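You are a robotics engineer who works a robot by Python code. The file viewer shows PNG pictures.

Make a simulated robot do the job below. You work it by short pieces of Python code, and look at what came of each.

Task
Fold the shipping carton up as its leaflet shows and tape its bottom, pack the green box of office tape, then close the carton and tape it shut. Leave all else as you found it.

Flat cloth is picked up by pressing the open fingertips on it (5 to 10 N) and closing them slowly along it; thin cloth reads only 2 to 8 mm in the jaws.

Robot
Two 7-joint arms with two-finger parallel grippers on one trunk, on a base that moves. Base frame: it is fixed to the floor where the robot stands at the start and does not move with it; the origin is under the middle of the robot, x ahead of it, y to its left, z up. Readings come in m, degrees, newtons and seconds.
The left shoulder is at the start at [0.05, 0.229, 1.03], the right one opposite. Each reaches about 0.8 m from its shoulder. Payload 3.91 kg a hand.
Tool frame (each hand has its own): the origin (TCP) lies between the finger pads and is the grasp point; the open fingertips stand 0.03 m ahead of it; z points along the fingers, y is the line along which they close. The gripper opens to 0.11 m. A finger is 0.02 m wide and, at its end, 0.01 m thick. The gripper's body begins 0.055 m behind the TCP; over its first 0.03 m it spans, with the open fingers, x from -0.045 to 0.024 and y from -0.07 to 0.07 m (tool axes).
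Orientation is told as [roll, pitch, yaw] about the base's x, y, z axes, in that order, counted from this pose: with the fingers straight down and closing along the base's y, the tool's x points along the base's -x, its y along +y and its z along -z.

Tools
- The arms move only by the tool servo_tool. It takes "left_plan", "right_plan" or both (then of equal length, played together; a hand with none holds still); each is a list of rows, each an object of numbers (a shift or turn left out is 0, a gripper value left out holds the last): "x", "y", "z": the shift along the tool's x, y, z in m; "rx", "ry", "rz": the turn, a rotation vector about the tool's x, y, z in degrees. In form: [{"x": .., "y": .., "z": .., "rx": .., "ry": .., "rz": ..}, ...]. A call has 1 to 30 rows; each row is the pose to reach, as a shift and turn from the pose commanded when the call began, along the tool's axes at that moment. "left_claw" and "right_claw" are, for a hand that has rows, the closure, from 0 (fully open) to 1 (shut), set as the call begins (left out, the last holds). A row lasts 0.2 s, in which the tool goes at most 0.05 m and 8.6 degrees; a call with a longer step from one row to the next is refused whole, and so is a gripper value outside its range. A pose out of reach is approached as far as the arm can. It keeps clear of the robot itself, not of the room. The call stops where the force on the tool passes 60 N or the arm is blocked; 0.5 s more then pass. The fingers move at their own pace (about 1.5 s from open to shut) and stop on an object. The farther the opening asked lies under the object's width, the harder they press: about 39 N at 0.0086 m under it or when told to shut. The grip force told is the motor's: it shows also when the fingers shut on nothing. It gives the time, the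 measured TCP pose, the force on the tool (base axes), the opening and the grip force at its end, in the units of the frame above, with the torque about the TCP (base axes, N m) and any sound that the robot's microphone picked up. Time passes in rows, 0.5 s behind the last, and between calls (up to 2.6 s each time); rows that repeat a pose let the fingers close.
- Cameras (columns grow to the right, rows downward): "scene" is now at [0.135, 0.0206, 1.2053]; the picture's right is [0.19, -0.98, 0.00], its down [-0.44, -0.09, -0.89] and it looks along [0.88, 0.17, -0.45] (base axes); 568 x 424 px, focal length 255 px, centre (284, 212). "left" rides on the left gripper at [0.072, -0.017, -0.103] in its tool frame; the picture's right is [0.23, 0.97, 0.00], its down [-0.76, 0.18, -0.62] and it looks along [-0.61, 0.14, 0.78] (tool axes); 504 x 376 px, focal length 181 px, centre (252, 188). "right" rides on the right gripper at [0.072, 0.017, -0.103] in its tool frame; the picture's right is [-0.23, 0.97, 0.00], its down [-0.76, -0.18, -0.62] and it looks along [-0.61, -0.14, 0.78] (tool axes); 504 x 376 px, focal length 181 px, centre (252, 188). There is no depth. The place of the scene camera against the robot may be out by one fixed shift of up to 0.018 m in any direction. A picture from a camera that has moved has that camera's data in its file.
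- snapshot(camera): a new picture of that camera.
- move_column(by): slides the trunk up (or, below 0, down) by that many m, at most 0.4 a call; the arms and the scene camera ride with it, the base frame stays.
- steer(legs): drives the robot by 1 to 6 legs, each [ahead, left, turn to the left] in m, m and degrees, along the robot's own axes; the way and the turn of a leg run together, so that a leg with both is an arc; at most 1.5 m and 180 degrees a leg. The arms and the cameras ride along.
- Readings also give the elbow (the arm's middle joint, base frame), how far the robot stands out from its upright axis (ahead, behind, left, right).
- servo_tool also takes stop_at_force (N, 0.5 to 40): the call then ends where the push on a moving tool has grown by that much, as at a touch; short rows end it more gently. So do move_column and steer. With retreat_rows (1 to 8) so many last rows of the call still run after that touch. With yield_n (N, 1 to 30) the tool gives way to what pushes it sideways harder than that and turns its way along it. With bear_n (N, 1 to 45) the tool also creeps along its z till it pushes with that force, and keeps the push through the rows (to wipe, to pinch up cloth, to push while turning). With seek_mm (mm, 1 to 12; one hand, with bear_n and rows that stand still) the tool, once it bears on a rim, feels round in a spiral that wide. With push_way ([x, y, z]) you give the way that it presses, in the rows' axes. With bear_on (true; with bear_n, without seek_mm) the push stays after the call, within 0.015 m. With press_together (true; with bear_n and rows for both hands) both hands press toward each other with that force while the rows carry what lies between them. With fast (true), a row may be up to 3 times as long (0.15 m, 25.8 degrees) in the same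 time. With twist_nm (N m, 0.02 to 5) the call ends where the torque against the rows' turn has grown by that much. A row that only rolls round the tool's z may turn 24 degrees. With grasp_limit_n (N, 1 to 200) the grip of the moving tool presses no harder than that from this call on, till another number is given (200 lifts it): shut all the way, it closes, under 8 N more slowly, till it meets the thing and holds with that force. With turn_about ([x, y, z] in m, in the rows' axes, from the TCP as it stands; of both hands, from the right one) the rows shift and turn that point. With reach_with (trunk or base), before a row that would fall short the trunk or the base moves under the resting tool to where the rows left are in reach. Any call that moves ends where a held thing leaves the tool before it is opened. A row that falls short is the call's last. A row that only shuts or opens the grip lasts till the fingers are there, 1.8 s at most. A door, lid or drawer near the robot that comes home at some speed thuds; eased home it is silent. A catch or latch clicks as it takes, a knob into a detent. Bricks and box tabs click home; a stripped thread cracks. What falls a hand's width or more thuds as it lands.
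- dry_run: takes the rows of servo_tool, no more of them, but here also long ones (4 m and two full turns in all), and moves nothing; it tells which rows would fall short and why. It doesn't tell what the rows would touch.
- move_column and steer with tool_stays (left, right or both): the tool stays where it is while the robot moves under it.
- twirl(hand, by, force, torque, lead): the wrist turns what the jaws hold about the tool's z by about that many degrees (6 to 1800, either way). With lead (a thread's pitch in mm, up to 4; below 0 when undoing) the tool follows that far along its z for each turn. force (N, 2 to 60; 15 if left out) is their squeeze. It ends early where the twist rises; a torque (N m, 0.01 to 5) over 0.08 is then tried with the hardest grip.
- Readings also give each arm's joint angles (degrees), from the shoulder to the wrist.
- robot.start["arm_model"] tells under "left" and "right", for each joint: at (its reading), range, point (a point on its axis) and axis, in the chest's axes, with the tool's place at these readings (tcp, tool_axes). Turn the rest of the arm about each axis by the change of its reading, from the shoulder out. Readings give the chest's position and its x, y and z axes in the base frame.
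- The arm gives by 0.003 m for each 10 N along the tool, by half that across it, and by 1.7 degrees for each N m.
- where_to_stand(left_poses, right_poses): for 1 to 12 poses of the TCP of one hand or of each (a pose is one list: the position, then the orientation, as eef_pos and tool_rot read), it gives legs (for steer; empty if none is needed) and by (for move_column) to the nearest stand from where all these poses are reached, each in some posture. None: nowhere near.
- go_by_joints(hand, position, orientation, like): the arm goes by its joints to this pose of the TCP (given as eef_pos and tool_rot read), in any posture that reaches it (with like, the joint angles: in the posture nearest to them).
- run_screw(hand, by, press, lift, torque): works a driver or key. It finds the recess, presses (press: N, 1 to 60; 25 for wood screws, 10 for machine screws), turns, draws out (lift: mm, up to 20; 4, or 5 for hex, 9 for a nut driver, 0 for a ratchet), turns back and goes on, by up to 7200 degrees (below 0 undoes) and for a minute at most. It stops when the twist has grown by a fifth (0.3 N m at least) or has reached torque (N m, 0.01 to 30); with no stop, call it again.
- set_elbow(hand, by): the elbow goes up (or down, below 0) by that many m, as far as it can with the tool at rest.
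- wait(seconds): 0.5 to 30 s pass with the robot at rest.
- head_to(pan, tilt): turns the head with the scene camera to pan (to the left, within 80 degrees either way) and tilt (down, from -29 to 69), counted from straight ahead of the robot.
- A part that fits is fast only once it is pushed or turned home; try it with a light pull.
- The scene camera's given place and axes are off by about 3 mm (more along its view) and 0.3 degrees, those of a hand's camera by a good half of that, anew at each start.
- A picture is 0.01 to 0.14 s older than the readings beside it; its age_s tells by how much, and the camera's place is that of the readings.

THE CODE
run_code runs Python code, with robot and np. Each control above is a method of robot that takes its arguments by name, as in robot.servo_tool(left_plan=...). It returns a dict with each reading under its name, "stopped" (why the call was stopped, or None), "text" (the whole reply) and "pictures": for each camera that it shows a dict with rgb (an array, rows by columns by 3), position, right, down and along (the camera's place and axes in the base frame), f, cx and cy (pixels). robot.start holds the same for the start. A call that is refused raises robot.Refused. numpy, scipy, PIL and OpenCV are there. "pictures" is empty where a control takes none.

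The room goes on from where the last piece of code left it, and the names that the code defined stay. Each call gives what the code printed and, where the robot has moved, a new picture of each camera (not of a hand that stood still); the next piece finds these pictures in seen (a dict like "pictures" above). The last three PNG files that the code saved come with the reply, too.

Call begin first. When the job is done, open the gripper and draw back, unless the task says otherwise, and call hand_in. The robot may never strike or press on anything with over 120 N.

Request:
begin()

```text
The code runs in /workdir/runs/start0.
time_s: 0.0
left_eef_pos: [0.4017, 0.3697, 0.9391]
left_tool_rot: [0.1, -0.1, 0.0]
left_contact_force: [-0.3, -0.9, 0.3]
left_torque: [-0.01, -0.01, -0.03]
left_finger_gap: 0.1099
left_gripper_force: 0.0
left_joint angles: [70.6, 69.4, -47.4, 107.9, -89.1, 115.2, -143.8]
left_elbow: [0.1715, 0.5119, 1.0026]
right_eef_pos: [0.416, -0.0222, 0.9455]
right_tool_rot: [-0.1, 0.1, 0.0]
right_contact_force: [0.1, -0.7, 0.2]
right_torque: [0.0, 0.04, -0.01]
right_finger_gap: 0.1099
right_gripper_force: 0.1
right_joint angles: [88.0, 15.7, -68.3, 97.1, -89.3, 111.3, -98.8]
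right_elbow: [0.3531, -0.2957, 1.0308]
trunk travel left (down, up): [-0.25, 0.253]
robot x, y, heading: [-0.0031, 0.0018, 0.0]
stands out: [0.461, 0.295, 0.583, 0.357]
chest position: [0.0003, 0.0003, 1.0302]
chest axes: [[1.0, 0.0, 0.0], [0.0, 1.0, 0.0], [0.0, 0.0, 1.0]]
head pan, tilt: [11.0, 26.6]
at 0 s; pictures: scene, right, left
```

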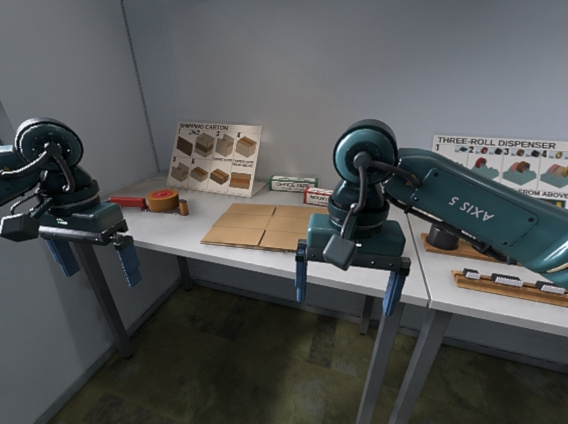

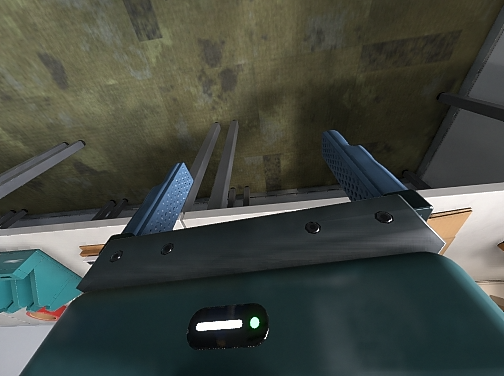

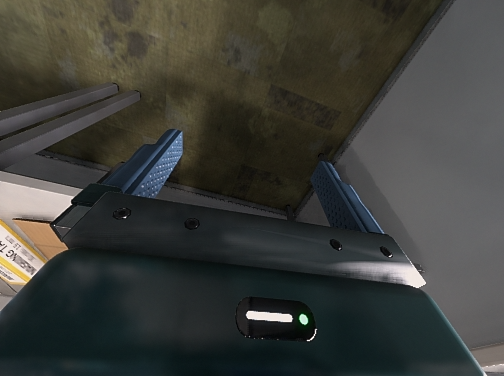

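```python
import os, cv2
from PIL import Image
print(os.getcwd())
print({k:(v if k not in('pictures','text') else '...') for k,v in robot.start.items()})
def save(img,name,s=1,crop=None):
    a=img['rgb'] if isinstance(img,dict) else img
    if crop: a=a[crop[1]:crop[3],crop[0]:crop[2]]
    im=Image.fromarray(np.ascontiguousarray(a))
    if s!=1: im=im.resize((int(im.width*s),int(im.height*s)),Image.LANCZOS)
    im.save(name)
p=robot.start['pictures']['scene']
print({k:v for k,v in p.items() if k!='rgb'})
save(p,'a.png',4,(90,100,350,270))
```

```text
/workdir/runs/start0
{'stopped': None, 'text': '...', 'time_s': 0.0, 'left_eef_pos': [0.4017, 0.3697, 0.9391], 'left_tool_rot': [0.1, -0.1, 0.0], 'left_contact_force': [-0.3, -0.9, 0.3], 'left_torque': [-0.01, -0.01, -0.03], 'left_finger_gap': 0.1099, 'left_gripper_force': 0.0, 'left_joint angles': [70.6, 69.4, -47.4, 107.9, -89.1, 115.2, -143.8], 'left_elbow': [0.1715, 0.5119, 1.0026], 'right_eef_pos': [0.416, -0.0222, 0.9455], 'right_tool_rot': [-0.1, 0.1, 0.0], 'right_contact_force': [0.1, -0.7, 0.2], 'right_torque': [0.0, 0.04, -0.01], 'right_finger_gap': 0.1099, 'right_gripper_force': 0.1, 'right_joint angles': [88.0, 15.7, -68.3, 97.1, -89.3, 111.3, -98.8], 'right_elbow': [0.3531, -0.2957, 1.0308], 'trunk travel left (down, up)': [-0.25, 0.253], 'robot x, y, heading': [-0.0031, 0.0018, 0.0], 'stands out': [0.461, 0.295, 0.583, 0.357], 'chest position': [0.0003, 0.0003, 1.0302], 'chest axes': [[1.0, 0.0, 0.0], [0.0, 1.0, 0.0], [0.0, 0.0, 1.0]], 'head pan, tilt': [11.0, 26.6], 'pictures': '...', 'arm_model': {'left': {'at': [70.55, 69.41, -47.38, 107.94, -89.07, 115.16, -143.79], 'range': [[-66.0, 170.0], [-23.0, 147.0], [-147.0, 147.0], [2.0, 144.0], [-164.0, 164.0], [-115.0, 115.0], [-172.0, 172.0]], 'point': [[0.05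, 0.1646, 0.0], [0.05, 0.229, 0.0], [0.0808, 0.3161, -0.0109], [0.1703, 0.514, -0.0281], [0.2521, 0.4789, 0.013], [0.4011, 0.3699, 0.0998], [0.4011, 0.3699, 0.0448]], 'axis': [[0.0, -1.0, 0.0], [0.3329, 0.0, 0.943], [-0.3317, -0.9361, 0.1171], [0.3527, -0.2381, -0.9049], [-0.7303, 0.5345, -0.4253], [0.5907, 0.8069, -0.0001], [0.0, 0.0002, 1.0]], 'slides': [False, False, False, False, False, False, False], 'tcp': [0.4011, 0.3698, -0.0902], 'tool_axes': [[-1.0, -0.0002, 0.0], [-0.0002, 1.0, -0.0002], [0.0, -0.0002, -1.0]]}, 'right': {'at': [88.04, 15.67, -68.28, 97.12, -89.25, 111.26, -98.77], 'range': [[-66.0, 170.0], [-23.0, 147.0], [-147.0, 147.0], [2.0, 144.0], [-164.0, 164.0], [-115.0, 115.0], [-172.0, 172.0]], 'point': [[0.05, -0.1646, 0.0], [0.05, -0.229, 0.0], [0.1395, -0.2541, -0.0031], [0.3536, -0.2948, -0.003], [0.387, -0.2095, 0.0321], [0.416, -0.0216, 0.1061], [0.416, -0.0216, 0.0511]], 'axis': [[0.0, -1.0, 0.0], [-0.0342, 0.0, -0.9994], [0.9623, -0.27, -0.0329], [-0.0681, -0.3564, 0.9319], [0.1421, 0.921, 0.3626], [-0.9883, 0.1525, 0.0001], [0.0, 0.0001, -1.0]], 'slides': [False, False, False, False, False, False, False], 'tcp': [0.4159, -0.0216, -0.0839], 'tool_axes': [[-1.0, 0.0001, 0.0], [0.0001, 1.0, 0.0001], [0.0, 0.0001, -1.0]]}}}
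{'position': array([0.135 , 0.0206, 1.2053]), 'right': array([ 0.191 , -0.9816,  0.    ]), 'down': array([-0.4396, -0.0856, -0.8941]), 'along': array([ 0.8776,  0.1708, -0.4479]), 'f': 254.9, 'cx': 284.0, 'cy': 212.0, 'age_s': 0.031}
at 0 s; pictures: a.png
```

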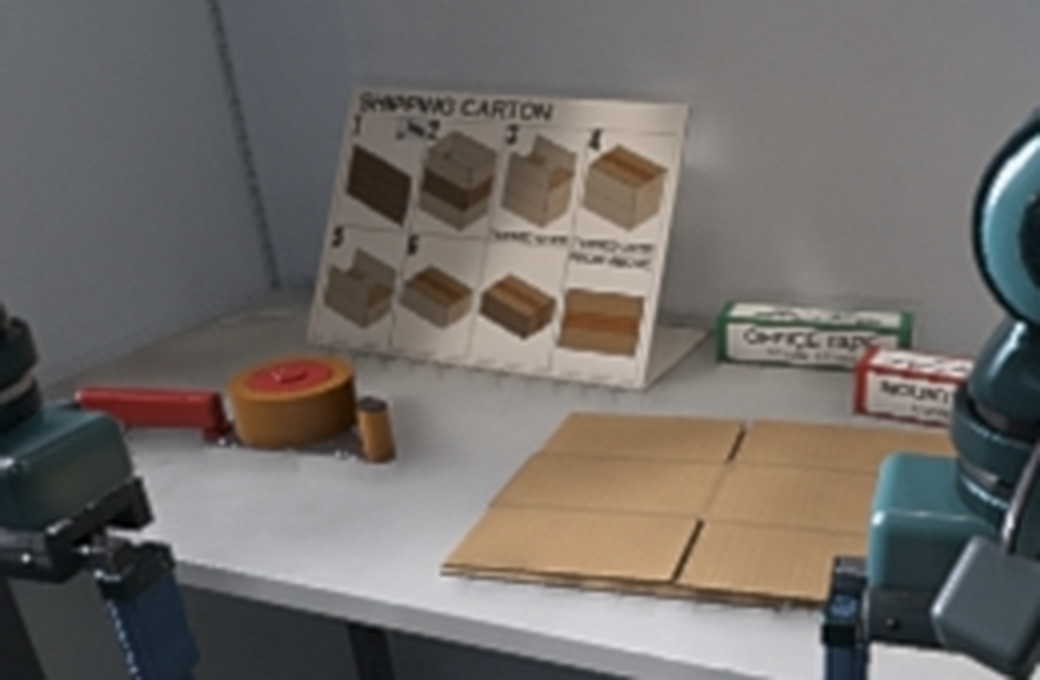

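```python
from scipy.spatial.transform import Rotation as Rot, Slerp
R0=np.diag([-1.,1,-1])
S={'r':robot.start}
def rpy2R(rpy): return Rot.from_euler('xyz',rpy,degrees=True).as_matrix()@R0
def R2rpy(R): return Rot.from_matrix(R@R0).as_euler('xyz',degrees=True)
def upd(r):
    d=dict(S['r']); d.update(r); S['r']=d; return r
def pose(h):
    r=S['r']; return np.array(r[h+'_eef_pos'],float), rpy2R(r[h+'_tool_rot'])
def show(r=None,hands=('left','right')):
    r=r or S['r']
    print('t',r.get('time_s'),'stopped:',r.get('stopped'))
    for h in hands:
        if h+'_eef_pos' in r: print(' ',h,r[h+'_eef_pos'],r[h+'_tool_rot'],'F',r[h+'_contact_force'],'T',r[h+'_torque'],'gap',r[h+'_finger_gap'],'gf',r[h+'_gripper_force'],'q',r[h+'_joint angles'],'elb',r[h+'_elbow'])
    for k in r:
        if 'sound' in k or 'heard' in k: print(' ',k,r[k])
def mkR(z,y=None,x=None):
    z=np.array(z,float); z/=np.linalg.norm(z)
    if y is not None:
        y=np.array(y,float); y-=z*(y@z); y/=np.linalg.norm(y); x=np.cross(y,z)
    else:
        x=np.array(x,float); x-=z*(x@z); x/=np.linalg.norm(x); y=np.cross(z,x)
    return np.stack([x,y,z],1)
def rel(p0,Ra,p,R):
    d=Ra.T@(np.array(p)-p0); rv=Rot.from_matrix(Ra.T@R).as_rotvec(degrees=True)
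    return dict(x=float(d[0]),y=float(d[1]),z=float(d[2]),rx=float(rv[0]),ry=float(rv[1]),rz=float(rv[2]))
def interp(p0,Ra,p,R,n):
    sl=Slerp([0,1],Rot.from_matrix([Ra,R]))
    return [(p0+(np.array(p)-p0)*t, sl(t).as_matrix()) for t in np.arange(1,n+1)/n]
def nsteps(p0,Ra,p,R,st,an):
    return max(1,int(np.ceil(np.linalg.norm(np.array(p)-p0)/st)),int(np.ceil(np.degrees(Rot.from_matrix(Ra.T@R).magnitude())/an)))
def ray(pic,u,v):
    d=pic['along']+pic['right']*(u-pic['cx'])/pic['f']+pic['down']*(v-pic['cy'])/pic['f']
    return np.array(pic['position']),d/np.linalg.norm(d)
def onz(pic,u,v,z):
    o,d=ray(pic,u,v); return o+d*(z-o[2])/d[2]
def onplane(pic,u,v,p,n):
    o,d=ray(pic,u,v); n=np.array(n,float); return o+d*((np.array(p)-o)@n)/(d@n)
def proj(pic,P):
    d=np.array(P)-pic['position']; z=d@pic['along']
    return np.array([pic['cx']+pic['f']*(d@pic['right'])/z, pic['cy']+pic['f']*(d@pic['down'])/z])
def tri(*obs):
    A=np.zeros((3,3));b=np.zeros(3)
    for pic,u,v in obs:
        o,d=ray(pic,u,v); M=np.eye(3)-np.outer(d,d); A+=M;b+=M@o
    P=np.linalg.solve(A,b)
    return P,[np.round(proj(pic,P)-[u,v],1) for pic,u,v in obs]
def snap(c):
    r=robot.snapshot(camera=c); return r['pictures'][c]
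np.set_printoptions(precision=4,suppress=True)
r=upd(robot.move_column(by=0.2)); print(r['text'])
r=upd(robot.go_by_joints(hand='right',position=[0.33,-0.35,1.1],orientation=[0,0,0])); show()
r=upd(robot.head_to(pan=15,tilt=38)); print(r.keys())
```

```text
time_s: 3.2
left_eef_pos: [0.4014, 0.3696, 1.1386]
left_tool_rot: [0.1, -0.1, 0.0]
left_contact_force: [-0.1, 1.0, 0.3]
left_torque: [0.04, -0.02, 0.03]
left_finger_gap: 0.1099
left_gripper_force: 0.0
left_joint angles: [70.9, 69.5, -47.8, 107.9, -89.0, 115.1, -143.8]
left_elbow: [0.1707, 0.5135, 1.2025]
right_eef_pos: [0.4156, -0.0205, 1.1455]
right_tool_rot: [-0.1, 0.1, 0.0]
right_contact_force: [0.4, 0.9, -0.2]
right_torque: [-0.03, 0.0, -0.01]
right_finger_gap: 0.1099
right_gripper_force: 0.1
right_joint angles: [88.1, 15.7, -68.3, 97.1, -89.2, 111.2, -98.7]
right_elbow: [0.354, -0.2959, 1.229]
trunk travel left (down, up): [-0.45, 0.053]
robot x, y, heading: [-0.0031, 0.0018, 0.0]
stands out: [0.461, 0.295, 0.583, 0.357]
chest position: [-0.0003, 0.0003, 1.2289]
chest axes: [[1.0, 0.0, -0.0002], [0.0, 1.0, -0.0001], [0.0002, 0.0001, 1.0]]
head pan, tilt: [11.0, 26.6]
t 7.0 stopped: None
  left [0.4012, 0.3698, 1.1391] [0.1, -0.1, 0.0] F [0.3, 0.0, -0.5] T [0.01, 0.01, 0.03] gap 0.1099 gf 0.1 q [71.3, 69.8, -48.8, 108.0, -88.8, 114.4, -143.8] elb [0.166, 0.5131, 1.2068]
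  right [0.3311, -0.3489, 1.1002] [-0.1, 0.2, 0.0] F [0.1, 0.0, -0.3] T [-0.04, 0.02, 0.02] gap 0.1099 gf 0.1 q [-11.5, 106.7, 15.7, 126.4, -74.6, 83.4, -140.6] elb [0.0858, -0.5235, 1.3205]
dict_keys(['stopped', 'text', 'time_s', 'left_eef_pos', 'left_tool_rot', 'left_contact_force', 'left_torque', 'left_finger_gap', 'left_gripper_force', 'left_joint angles', 'left_elbow', 'right_eef_pos', 'right_tool_rot', 'right_contact_force', 'right_torque', 'right_finger_gap', 'right_gripper_force', 'right_joint angles', 'right_elbow', 'trunk travel left (down, up)', 'robot x, y, heading', 'stands out', 'chest position', 'chest axes', 'head pan, tilt', 'pictures'])
at 8 s; pictures: scene, right, left
```

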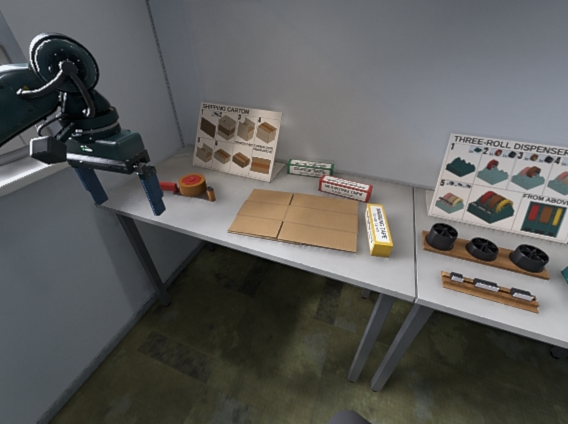

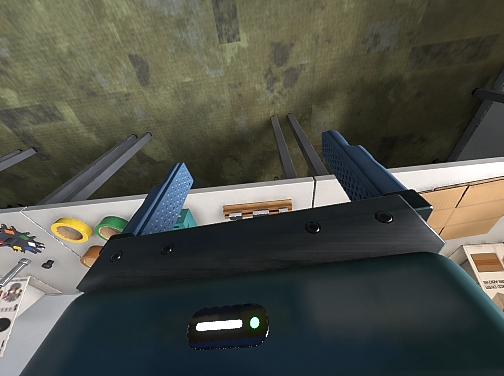

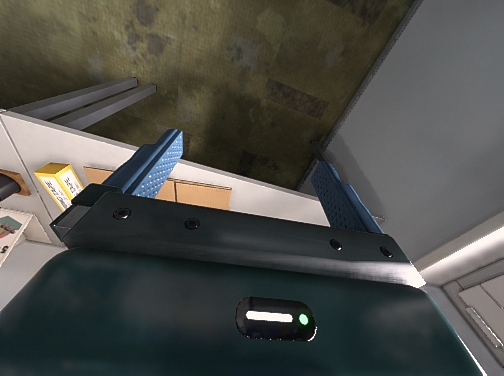

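```python
p0=robot.start['pictures']['scene']; p1=seen['scene']
print({k:v for k,v in p1.items() if k!='rgb'})
save(p1,'a.png',4,(150,90,420,280))
print(tri((p0,200.5,242),(p1,228,232)))
print(tri((p0,232.7,203),(p1,253.5,189)))
print(tri((p0,262,126),(p1,283,112)))
```

```text
{'position': array([0.1263, 0.0259, 1.3859]), 'right': array([ 0.2578, -0.9662,  0.    ]), 'down': array([-0.5961, -0.1591, -0.787 ]), 'along': array([ 0.7604,  0.2029, -0.617 ]), 'f': 254.9, 'cx': 284.0, 'cy': 212.0, 'age_s': 0.053}
(array([0.6915, 0.3723, 0.802 ]), [array([-0.,  0.]), array([ 0., -0.])])
(array([0.9679, 0.383 , 0.7995]), [array([-0.1,  0. ]), array([ 0.1, -0. ])])
(array([1.2072, 0.3207, 1.0502]), [array([ 0.4, -0. ]), array([-0.5,  0. ])])
at 8 s; pictures: a.png
```

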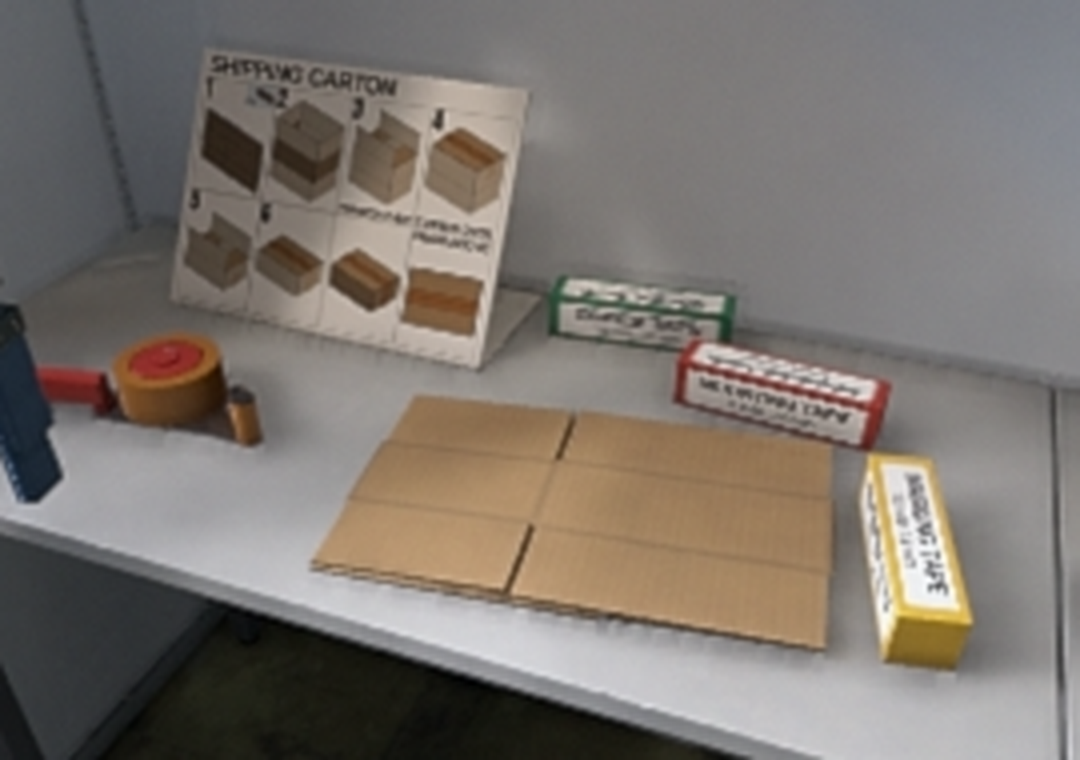

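```python
def c(u,v,z=0.795,pic=None): return onz(pic or p1,150+u/4,90+v/4,z)
for n,(u,v) in dict(cFL=(312,567),cFR=(826,648),cBL=(415,396),cBR=(832,445),slotF=(510,595),slotF2=(530,524),tf1=(0,517),tf2=(790,755),tR=(1060,390),tR2=(1066,750),green1=(550,335),red1=(675,402),red2=(872,448),yel1=(882,662),yel2=(958,668),leaf1=(172,300),leaf2=(482,367),roller=(250,443),back=(140,225)).items(): print(n,c(u,v))
r=upd(robot.head_to(pan=65,tilt=35)); save(r['pictures']['scene'] if r['pictures'] else snap('scene'),'a.png',1.5); pl=snap('scene')
r=upd(robot.head_to(pan=-50,tilt=35)); save(snap('scene'),'b.png',1.5)
r=upd(robot.head_to(pan=15,tilt=65))
```

```text
cFL [0.6994 0.377  0.795 ]
cFR [ 0.7169 -0.0514  0.795 ]
cBL [0.9744 0.3851 0.795 ]
cBR [ 0.9971 -0.0458  0.795 ]
slotF [0.7102 0.204  0.795 ]
slotF2 [0.8025 0.2119 0.795 ]
tf1 [0.6881 0.6786 0.795 ]
tf2 [ 0.6062 -0.0311  0.795 ]
tR [ 1.1634 -0.2779  0.795 ]
tR2 [ 0.6609 -0.2195  0.795 ]
green1 [1.1371 0.2788 0.795 ]
red1 [1.034  0.1167 0.795 ]
red2 [ 1.0021 -0.0843  0.795 ]
yel1 [ 0.7132 -0.0937  0.795 ]
yel2 [ 0.7218 -0.15    0.795 ]
leaf1 [1.1009 0.7486 0.795 ]
leaf2 [1.0489 0.3339 0.795 ]
roller [0.8513 0.514  0.795 ]
back [1.2882 0.9097 0.795 ]
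at 14 s; pictures: scene, a.png, b.png
```

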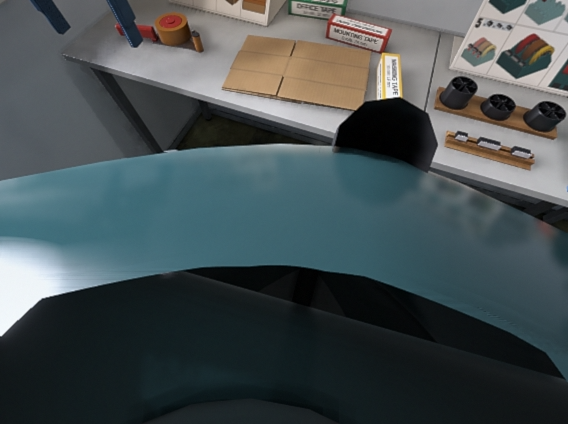

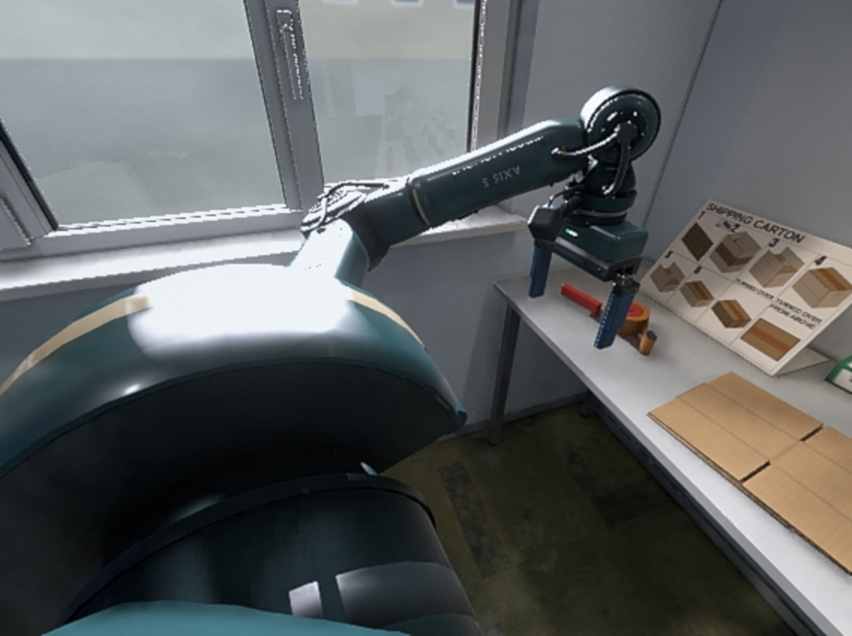

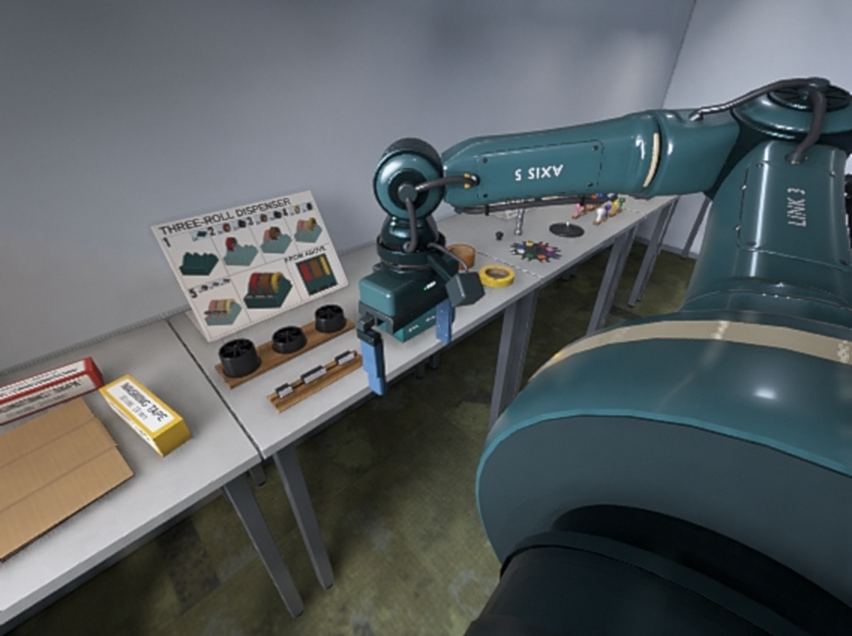

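```python
r=upd(robot.head_to(pan=10,tilt=35))
r=upd(robot.steer(legs=[[0.25,0.2,-6.6]])); print(r['text'])
p2=snap('scene'); save(p2,'a.png',2)
```

```text
time_s: 17.9
left_eef_pos: [0.7034, 0.5012, 1.14]
left_tool_rot: [0.0, 0.0, -6.9]
left_contact_force: [-0.2, -0.8, -0.6]
left_torque: [0.05, 0.01, 0.01]
left_finger_gap: 0.1099
left_gripper_force: 0.1
left_joint angles: [71.4, 69.8, -48.8, 108.0, -88.8, 114.4, -143.8]
left_elbow: [0.4893, 0.6731, 1.2048]
right_eef_pos: [0.5458, -0.2049, 1.1015]
right_tool_rot: [0.0, 0.1, -7.0]
right_contact_force: [-0.7, -0.2, -0.5]
right_torque: [-0.02, -0.02, -0.01]
right_finger_gap: 0.1099
right_gripper_force: 0.1
right_joint angles: [-11.4, 106.5, 15.6, 126.4, -74.6, 83.5, -140.6]
right_elbow: [0.2833, -0.3499, 1.3198]
trunk travel left (down, up): [-0.452, 0.051]
robot x, y, heading: [0.2596, 0.1813, -6.8]
stands out: [0.449, 0.295, 0.584, 0.596]
chest position: [0.2604, 0.1828, 1.231]
chest axes: [[0.9927, -0.1207, -0.0003], [0.1207, 0.9927, -0.0003], [0.0004, 0.0002, 1.0]]
head pan, tilt: [10.1, 35.1]
at 18 s; pictures: scene, right, left, a.png
```

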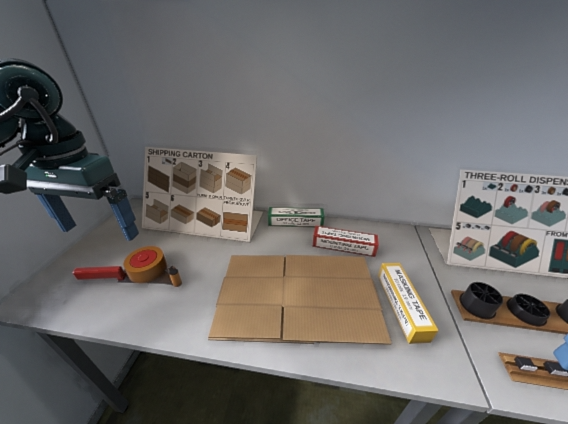

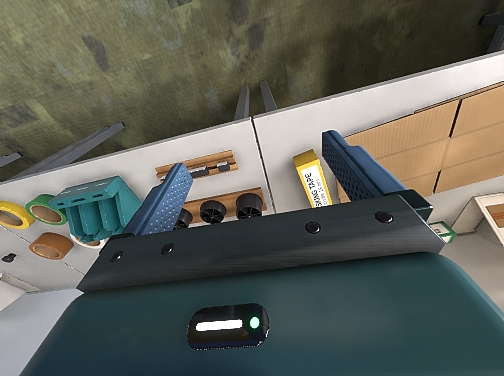

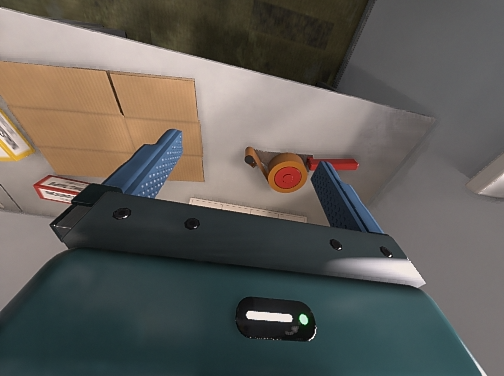

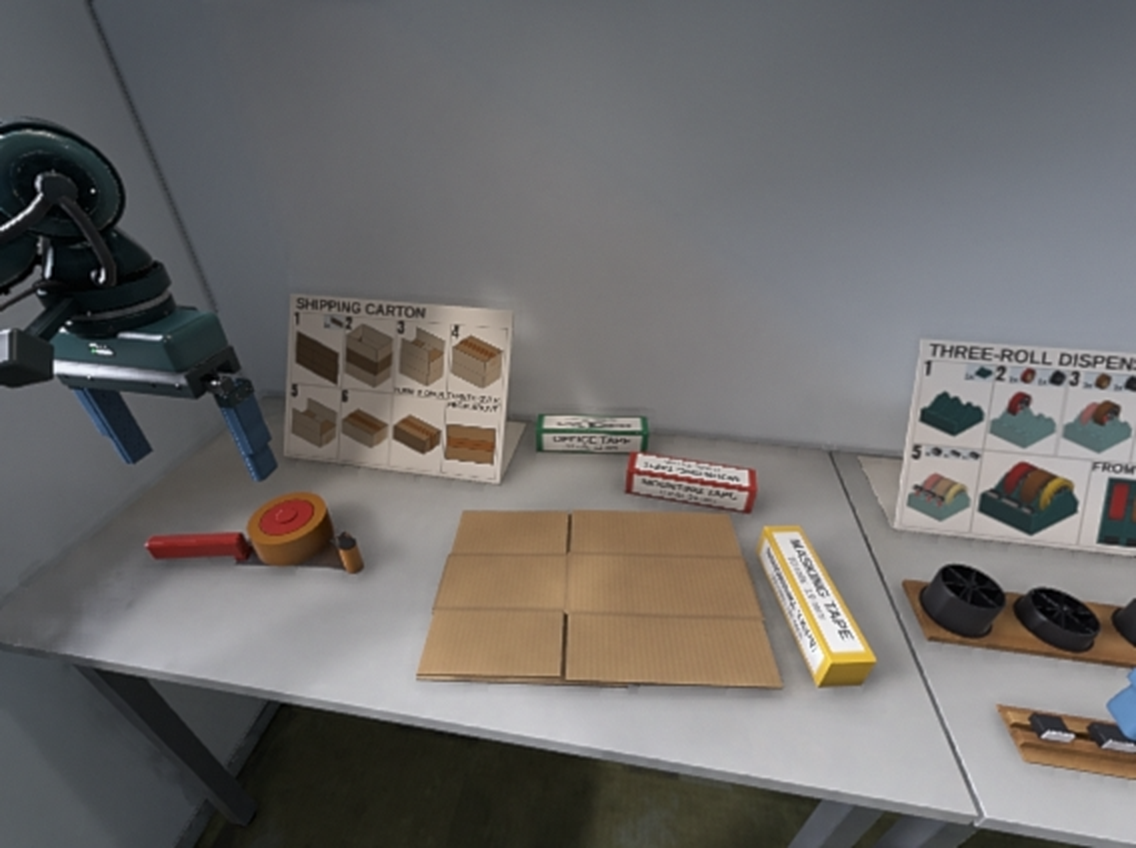

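```python
AM=robot.start['arm_model']
def fk(h,q,full=False):
    m=AM[h]; Rr=np.eye(3); t=np.zeros(3); pts=[]; axs=[]
    for i in range(7):
        a=np.array(m['axis'][i]); a=a/np.linalg.norm(a); p=np.array(m['point'][i])
        pts.append(Rr@p+t); axs.append(Rr@a)
        Ri=Rot.from_rotvec(a*np.radians(q[i]-m['at'][i])).as_matrix()
        t=Rr@(p-Ri@p)+t; Rr=Rr@Ri
    P=Rr@np.array(m['tcp'])+t; R=Rr@np.array(m['tool_axes']).T
    return (P,R,np.array(pts),np.array(axs)) if full else (P,R)
def chest():
    r=S['r']; return np.array(r['chest position']), np.array(r['chest axes']).T
for h in('left','right'):
    P,R=fk(h,S['r'][h+'_joint angles']); c0,Rc=chest(); print(c0+Rc@P,R2rpy(Rc@R),pose(h)[0],S['r'][h+'_tool_rot'])
def path_rows(h,wps,st=0.04,an=7,start=None):
    p0,Ra=start or pose(h); out=[]; p,R=p0,Ra
    for (pp,RR) in wps:
        pp=np.array(pp,float)
        out+=interp(p,R,pp,RR,nsteps(p,R,pp,RR,st,an)); p,R=pp,RR
    return out
def dry(h,wps):
    p0,Ra=pose(h); r=robot.dry_run(**{h+'_plan':[rel(p0,Ra,p,R) for p,R in wps]}); print(r['text']); return r
def go(h,p=None,R=None,st=0.04,an=7,claw=None,wps=None,hold=0,quiet=False,**kw):
    if wps is None:
        wps=[(pose(h)[0] if p is None else p, pose(h)[1] if R is None else R)]
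    ps=path_rows(h,wps,st,an); ps+=[ps[-1]]*hold
    while ps:
        ch,ps=ps[:30],ps[30:]
        p0,Ra=pose(h); a={h+'_plan':[rel(p0,Ra,pp,RR) for pp,RR in ch]}
        if claw is not None: a[h+'_claw']=claw
        r=upd(robot.servo_tool(**a,**kw))
        if r['stopped']: break
    if not quiet: show(r,(h,))
    return r
CAM={'left':np.array([0.072,-0.017,-0.103]),'right':np.array([0.072,0.017,-0.103])}
R=mkR([0.80,-0.1,-0.6],x=[-0.6,0,-0.8])
P=np.array([1.15,0.53,0.92])-0.20*R[:,2]-0.03*R[:,0]
print(P,R2rpy(R)); dry('left',[(P,R)])
```

```text
[0.7033 0.5013 1.1391] [-0.0577  0.0176 -6.8911] [0.7034 0.5012 1.14  ] [0.0, 0.0, -6.9]
[ 0.5454 -0.2044  1.0994] [ 0.0467  0.1887 -6.9652] [ 0.5458 -0.2049  1.1015] [0.0, 0.1, -7.0]
[1.0088 0.5499 1.0634] [ -5.7106 -53.1301   0.    ]
every row is in reach
at 18 s; pictures: scene
```

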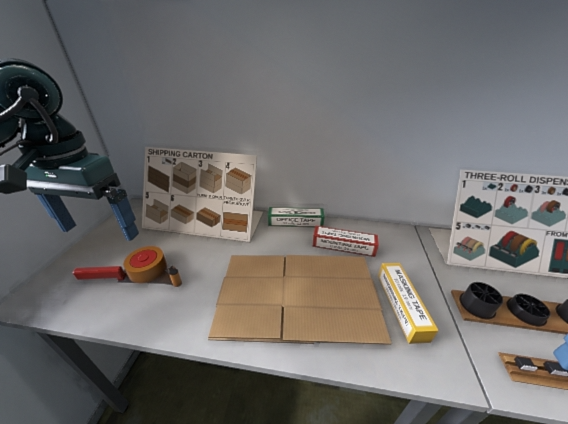

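```python
R=mkR([0.88,-0.1,-0.47],x=[-0.47,0,-0.88])
P=np.array([1.15,0.53,0.92])-0.17*R[:,2]-0.07*R[:,0]
r=go('left',P,R)
pc=snap('left'); save(pc['rgb'][::-1,::-1],'a.png',2.5)
```

```text
t 20.4 stopped: None
  left [1.0343, 0.5471, 1.0615] [-5.7, -62.1, 0.0] F [-0.2, -0.6, 0.3] T [0.01, 0.01, 0.01] gap 0.1099 gf 0.0 q [64.0, 47.0, -53.8, 54.8, -117.0, 30.7, -173.2] elb [0.5646, 0.5932, 1.1435]
at 20 s; pictures: scene, left, a.png
```

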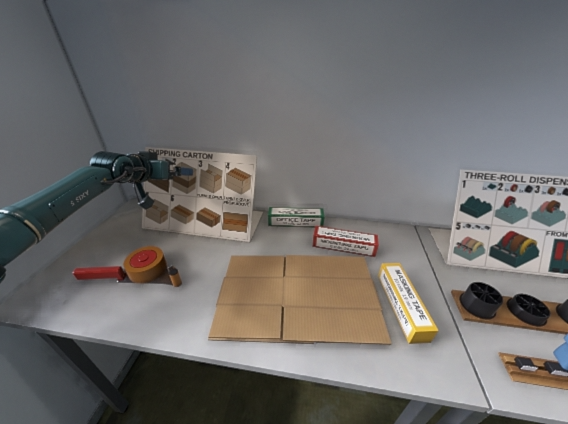

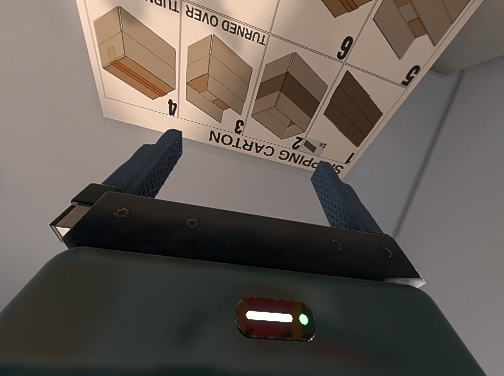

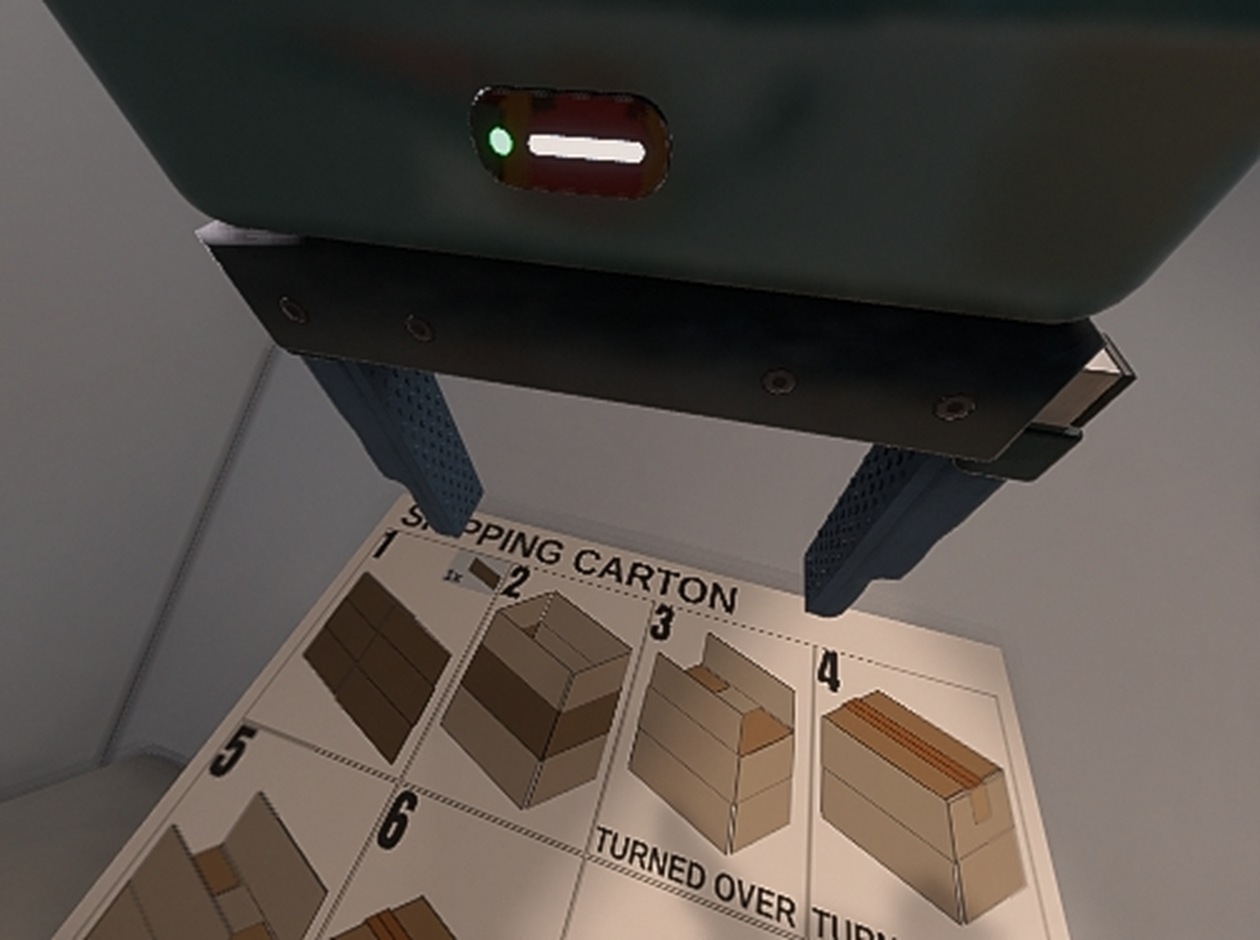

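```python
pcA=pc
R=mkR([0.70,-0.1,-0.70],x=[-0.7,0,-0.7])
P=np.array([1.0,0.53,0.97])
r=go('left',P,R)
pcB=snap('left')
def rect(pic,o,ex,ey,W,H,s=2500):
    # plane picture: origin o, axes ex (right), ey (down); s px per m
    U,V=np.meshgrid(np.arange(int(W*s))/s,np.arange(int(H*s))/s)
    Pp=np.array(o)+U[...,None]*np.array(ex)+V[...,None]*np.array(ey)-pic['position']
    z=Pp@pic['along']; u=pic['cx']+pic['f']*(Pp@pic['right'])/z; v=pic['cy']+pic['f']*(Pp@pic['down'])/z
    u[z<=0]=-10
    return cv2.remap(pic['rgb'],(u-0.5).astype('f4'),(v-0.5).astype('f4'),cv2.INTER_CUBIC)
a=np.radians(-6.8); EX=np.array([np.cos(a),np.sin(a),0]); EY=np.array([-np.sin(a),np.cos(a),0]); EZ=np.array([0,0,1.])
up=EZ*np.cos(.5)+EX*np.sin(.5)
o=np.array([1.1,0.76,0.795])+up*0.32
save(np.clip(rect(pcA,o,-EY,-up,0.47,0.2)*1.4,0,255).astype('u1'),'a.png'); save(np.clip(rect(pcB,o,-EY,-up,0.47,0.35)*1.3,0,255).astype('u1'),'b.png')
```

```text
t 21.5 stopped: None
  left [0.998, 0.5306, 0.9692] [-5.9, -45.0, 0.1] F [0.5, -1.0, -0.4] T [-0.03, 0.0, 0.03] gap 0.1099 gf 0.2 q [61.0, 45.3, -57.8, 53.7, -114.4, 41.2, -171.0] elb [0.5688, 0.5844, 1.1301]
at 21 s; pictures: scene, left, a.png, b.png
```

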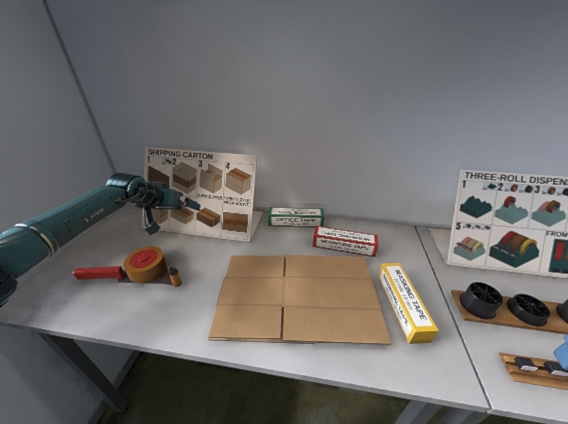

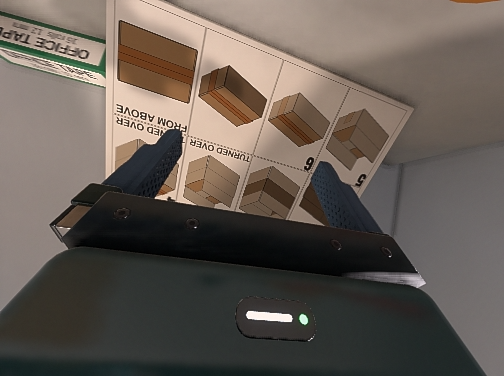

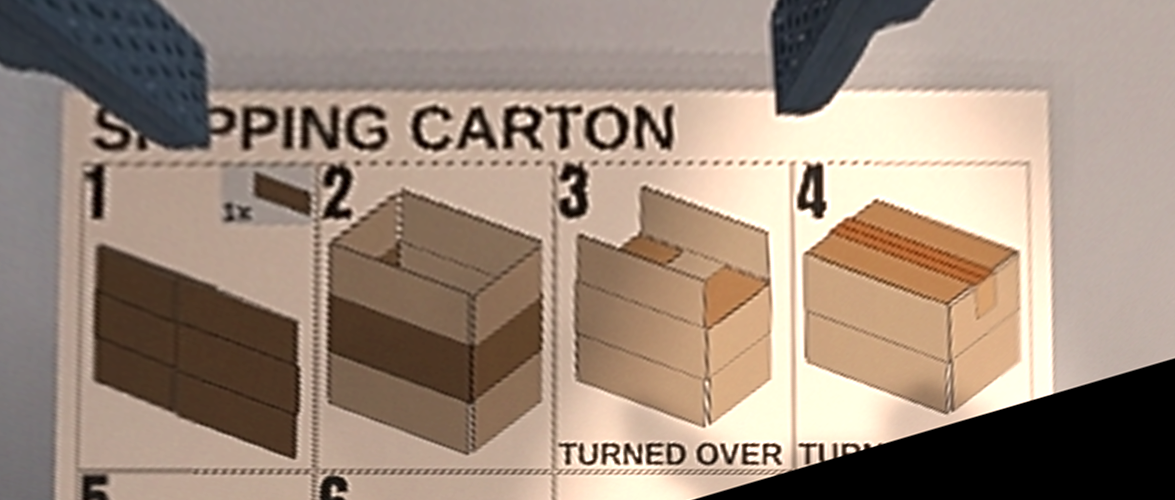

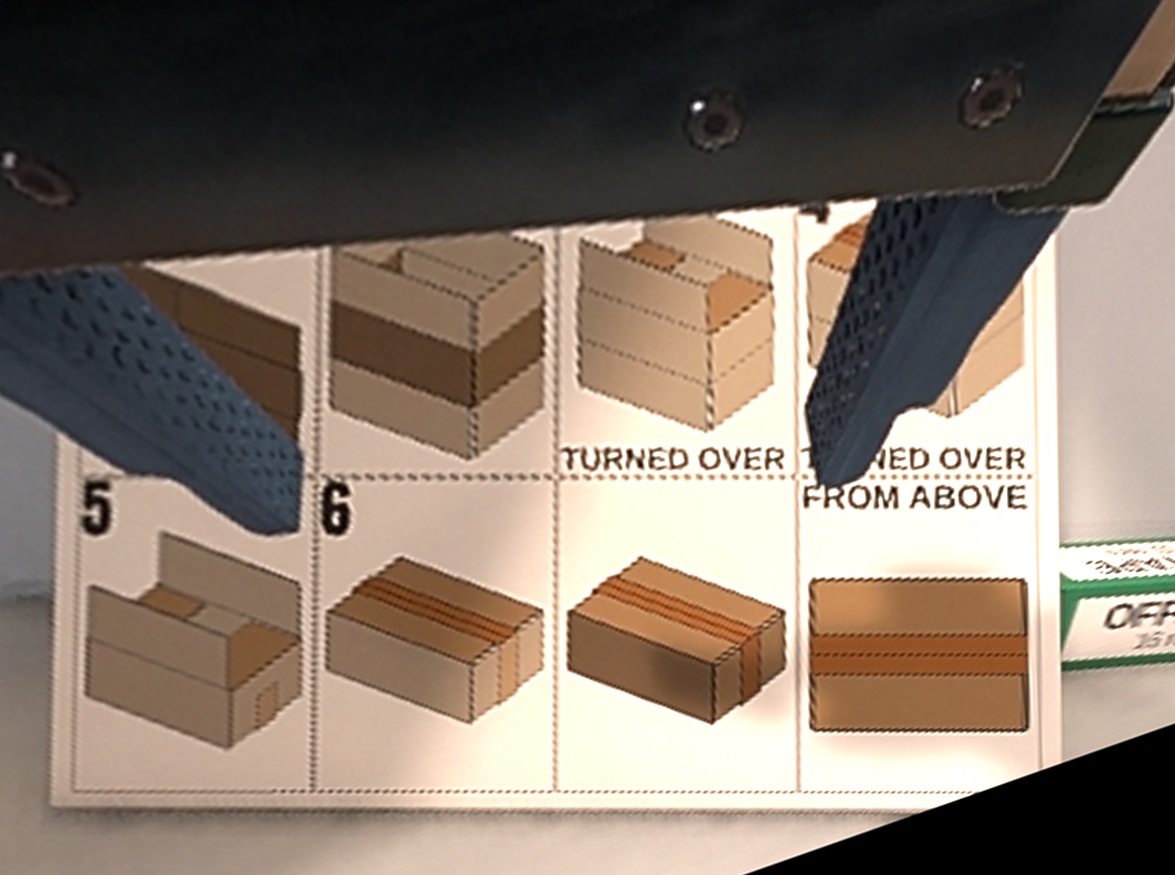

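```python
print(onz(p2,146,258,0.85),onz(p2,75,273,0.82),onz(p2,176,285,0.795))
R=rpy2R([0,0,-7])
r=go('left',wps=[([0.92,0.55,1.03],mkR([0.4,0,-0.9],x=[-1,0,0])),([0.90,0.60,0.96],R)])
g1=snap('left'); save(g1['rgb'][::-1,::-1],'a.png',2.5)
```

```text
[0.9033 0.6183 0.85  ] [0.8616 0.8184 0.82  ] [0.8549 0.5223 0.795 ]
t 23.2 stopped: None
  left [0.9103, 0.5713, 1.0014] [0.4, -13.3, -3.5] F [0.5, 0.1, 0.6] T [-0.06, 0.0, 0.03] gap 0.1099 gf 0.0 q [76.2, 51.0, -73.6, 55.5, -102.3, 76.6, -172.9] elb [0.5656, 0.6081, 1.1897]
at 23 s; pictures: scene, left, a.png
```

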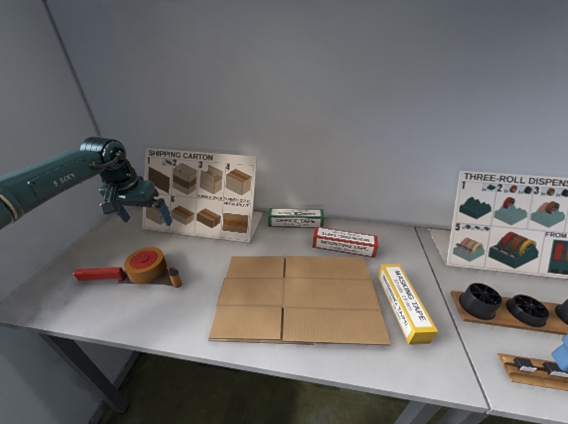

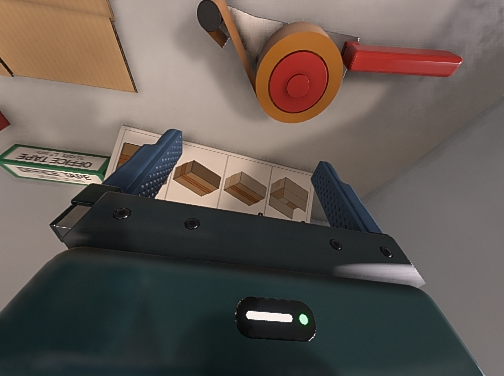

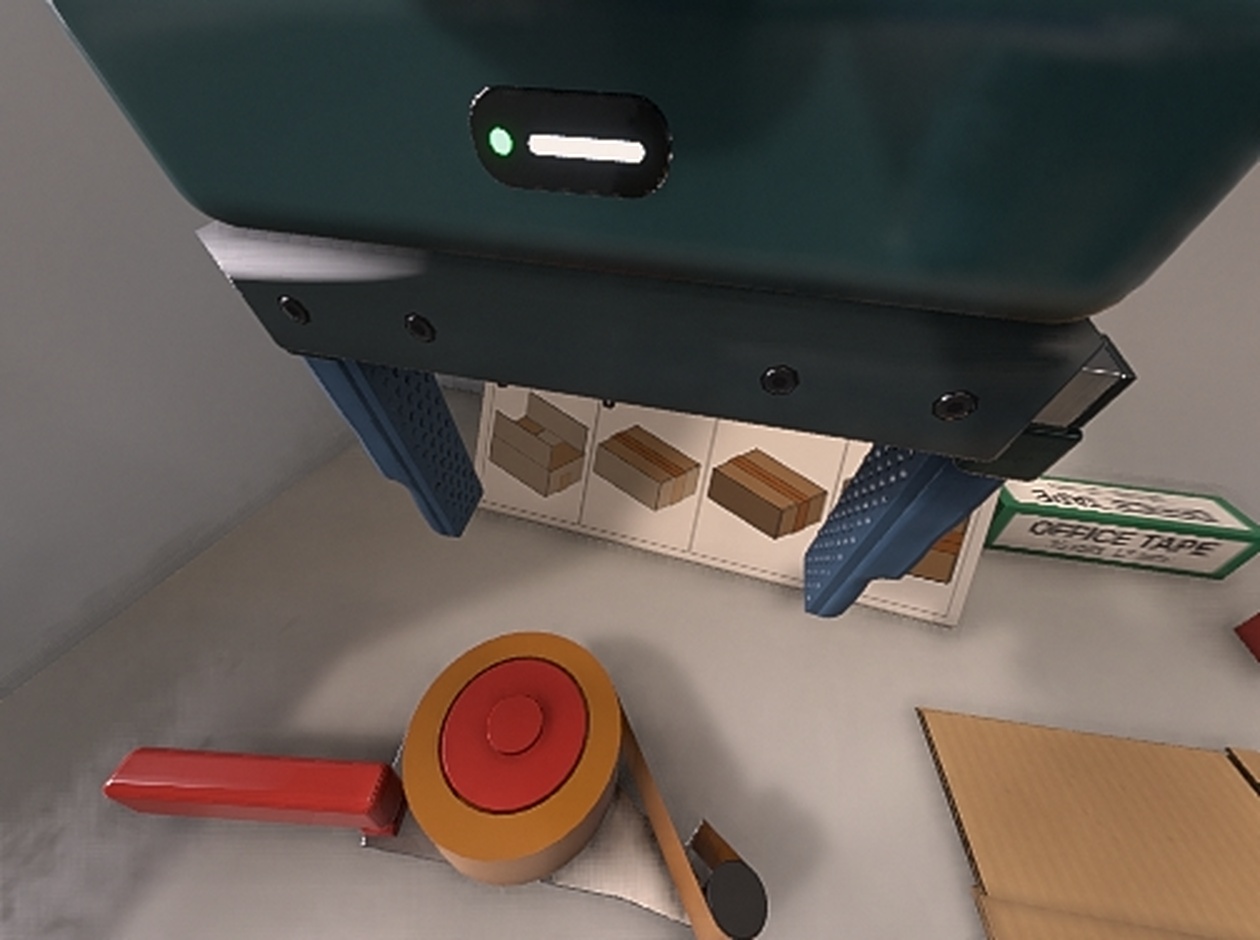

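```python
print(r['text'][:600])
from scipy.optimize import least_squares
def ik(h,P,R,q0=None,ch=None,w=0.02,margin=5):
    c0,Rc=ch or chest(); Pl=Rc.T@(np.array(P)-c0); Rl=Rc.T@R
    rg=np.array(AM[h]['range']); q0=np.array(S['r'][h+'_joint angles'] if q0 is None else q0,float)
    lo,hi=rg[:,0]+margin,rg[:,1]-margin
    q=np.clip(q0,lo+.01,hi-.01)
    for it in range(60):
        p,r_,pts,axs=fk(h,q,True)
        e=np.r_[Pl-p,0.2*Rot.from_matrix(Rl@r_.T).as_rotvec()]
        J=np.vstack([np.cross(axs,p-pts).T,0.2*axs.T])
        free=np.ones(7,bool)
        for k in range(4):
            Jf=J*free; dq=np.degrees(Jf.T@np.linalg.solve(Jf@Jf.T+1e-4*np.eye(6),e))
            bad=((q<=lo+1e-6)&(dq<0))|((q>=hi-1e-6)&(dq>0))
            if not bad.any(): break
            free&=~bad
        m=np.abs(dq).max()
        if m>15: dq*=15/m
        q=np.clip(q+dq,lo,hi)
        if np.linalg.norm(e)<2e-4 or m<0.01: break
    p,r_=fk(h,q)
    return q,np.linalg.norm(Pl-p),np.degrees(Rot.from_matrix(Rl@r_.T).magnitude())
def iks(h,P,R,n=25,ch=None,top=5,pr=True,margin=8):
    rg=np.array(AM[h]['range']); rng=np.random.default_rng(0); out=[]
    for i in range(n):
        q0=S['r'][h+'_joint angles'] if i==0 else rg[:,0]+(rg[:,1]-rg[:,0])*(0.15+0.7*rng.random(7))
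        q,e,a=ik(h,P,R,q0,ch,margin=margin)
        if e<0.002 and a<1:
            c0,Rc=ch or chest(); el=c0+Rc@fk(h,q,True)[2][3]
            out.append((np.min(np.minimum(q-rg[:,0],rg[:,1]-q)),q,el))
    out.sort(key=lambda t:-t[0])
    if pr:
        for m,q,el in out[:top]: print(round(m),np.round(q),np.round(el,3))
        if not out: print('no ik')
    return out
def gj(h,P,R,like=None):
    a=dict(hand=h,position=[float(v) for v in P],orientation=[float(v) for v in R2rpy(R)])
    if like is not None: a['like']=[float(v) for v in like]
    r=upd(robot.go_by_joints(**a)); show(r,(h,)); return r
o=iks('left',[0.78,0.60,0.98],rpy2R([0,0,173]))
o=iks('left',[0.85,0.60,0.98],rpy2R([0,0,83]))
```

```text
time_s: 23.2
left_eef_pos: [0.9103, 0.5713, 1.0014]
left_tool_rot: [0.4, -13.3, -3.5]
left_contact_force: [0.5, 0.1, 0.6]
left_torque: [-0.06, 0.0, 0.03]
left_finger_gap: 0.1099
left_gripper_force: 0.0
left_joint angles: [76.2, 51.0, -73.6, 55.5, -102.3, 76.6, -172.9]
left_elbow: [0.5656, 0.6081, 1.1897]
left hand out of reach, approached as far as the arm can: row 6 (row 6: joint 7 at its end (1 is at the shoulder); short by 0.005 m and 2.0 degrees)
right_eef_pos: [0.5457, -0.205, 1.1014]
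right_tool_rot: [0.0, 0.0, -7.0]
right_contact_force: [0.1, 0.8, -0.5]
right_torque: [0.0, 0.0, 0.03]
rig
29 [ 68.  70. -72.  81. -97.  86.  11.] [0.489 0.672 1.193]
27 [ 64.  69. -67.  81. -99.  88.  10.] [0.488 0.671 1.186]
22 [  52.   66.  -49.   81. -105.   93.    9.] [0.487 0.666 1.16 ]
18 [100.  -5. 115.  81.  76.  68. -71.] [0.641 0.357 1.279]
17 [110.   1. 130.  81.  59.  56. -66.] [0.633 0.39  1.328]
31 [  96.   54. -116.   58.  -75.   74.  -89.] [0.56  0.62  1.247]
28 [ 75.  56. -76.  58.  82. -87.  91.] [0.551 0.625 1.19 ]
27 [  73.   55.  -72.   58. -100.   88.  -89.] [0.551 0.624 1.183]
27 [  72.   55.  -71.   58. -101.   88.  -89.] [0.55  0.623 1.182]
22 [ 81.  -1.  87.  58. -81. -88.  33.] [0.643 0.382 1.186]
at 23 s; pictures: none, as the robot has not moved
```

```python
KEYS=('time_s','left_eef','left_tool','left_contact','left_torque','left_finger','left_gripper','left_joint','left_elbow','right_eef','right_tool','right_contact','right_torque','right_finger','right_gripper','right_joint','right_elbow','trunk travel','robot x','stands out','chest ','head pan')
def extra(r): return [l for l in r['text'].split('\n') if l.strip() and not l.startswith(KEYS)]
def show(r=None,hands=('left','right')):
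    r=r or S['r']
    print('t',r.get('time_s'),'stopped:',r.get('stopped'),extra(r))
    for h in hands:
        if h+'_eef_pos' in r: print(' ',h,r[h+'_eef_pos'],r[h+'_tool_rot'],'F',r[h+'_contact_force'],'T',r[h+'_torque'],'gap',r[h+'_finger_gap'],'gf',r[h+'_gripper_force'],'q',[round(v) for v in r[h+'_joint angles']],'elb',r[h+'_elbow'])
def go(h,p=None,R=None,st=0.04,an=7,claw=None,wps=None,hold=0,quiet=False,**kw):
    if wps is None:
        wps=[(pose(h)[0] if p is None else p, pose(h)[1] if R is None else R)]
    ps=path_rows(h,wps,st,an); ps+=[ps[-1]]*hold
    while ps:
        ch,ps=ps[:30],ps[30:]
        p0,Ra=pose(h); a={h+'_plan':[rel(p0,Ra,pp,RR) for pp,RR in ch]}
        if claw is not None: a[h+'_claw']=claw
        r=upd(robot.servo_tool(**a,**kw))
        if r['stopped'] or 'out of reach' in r['text']: quiet=False; break
    if not quiet: show(r,(h,))
    return r
r=go('left',wps=[([0.84,0.58,1.02],rpy2R([0,0,60])),([0.80,0.60,0.98],rpy2R([0,0,120])),([0.82,0.62,0.95],rpy2R([0,0,173]))])
g2=snap('left'); save(g2,'a.png',2.5)
```

```text
t 29.0 stopped: None ["left joints allow a turn about the tool's z of: [170.0, -170.0]"]
  left [0.8226, 0.6198, 0.9485] [0.0, -0.2, 173.8] F [0.5, -0.9, 0.8] T [0.01, 0.03, 0.04] gap 0.1099 gf 0.1 q [69, 61, -74, 64, -98, 84, 2] elb [0.5244, 0.647, 1.176]
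at 29 s; pictures: scene, left, a.png
```

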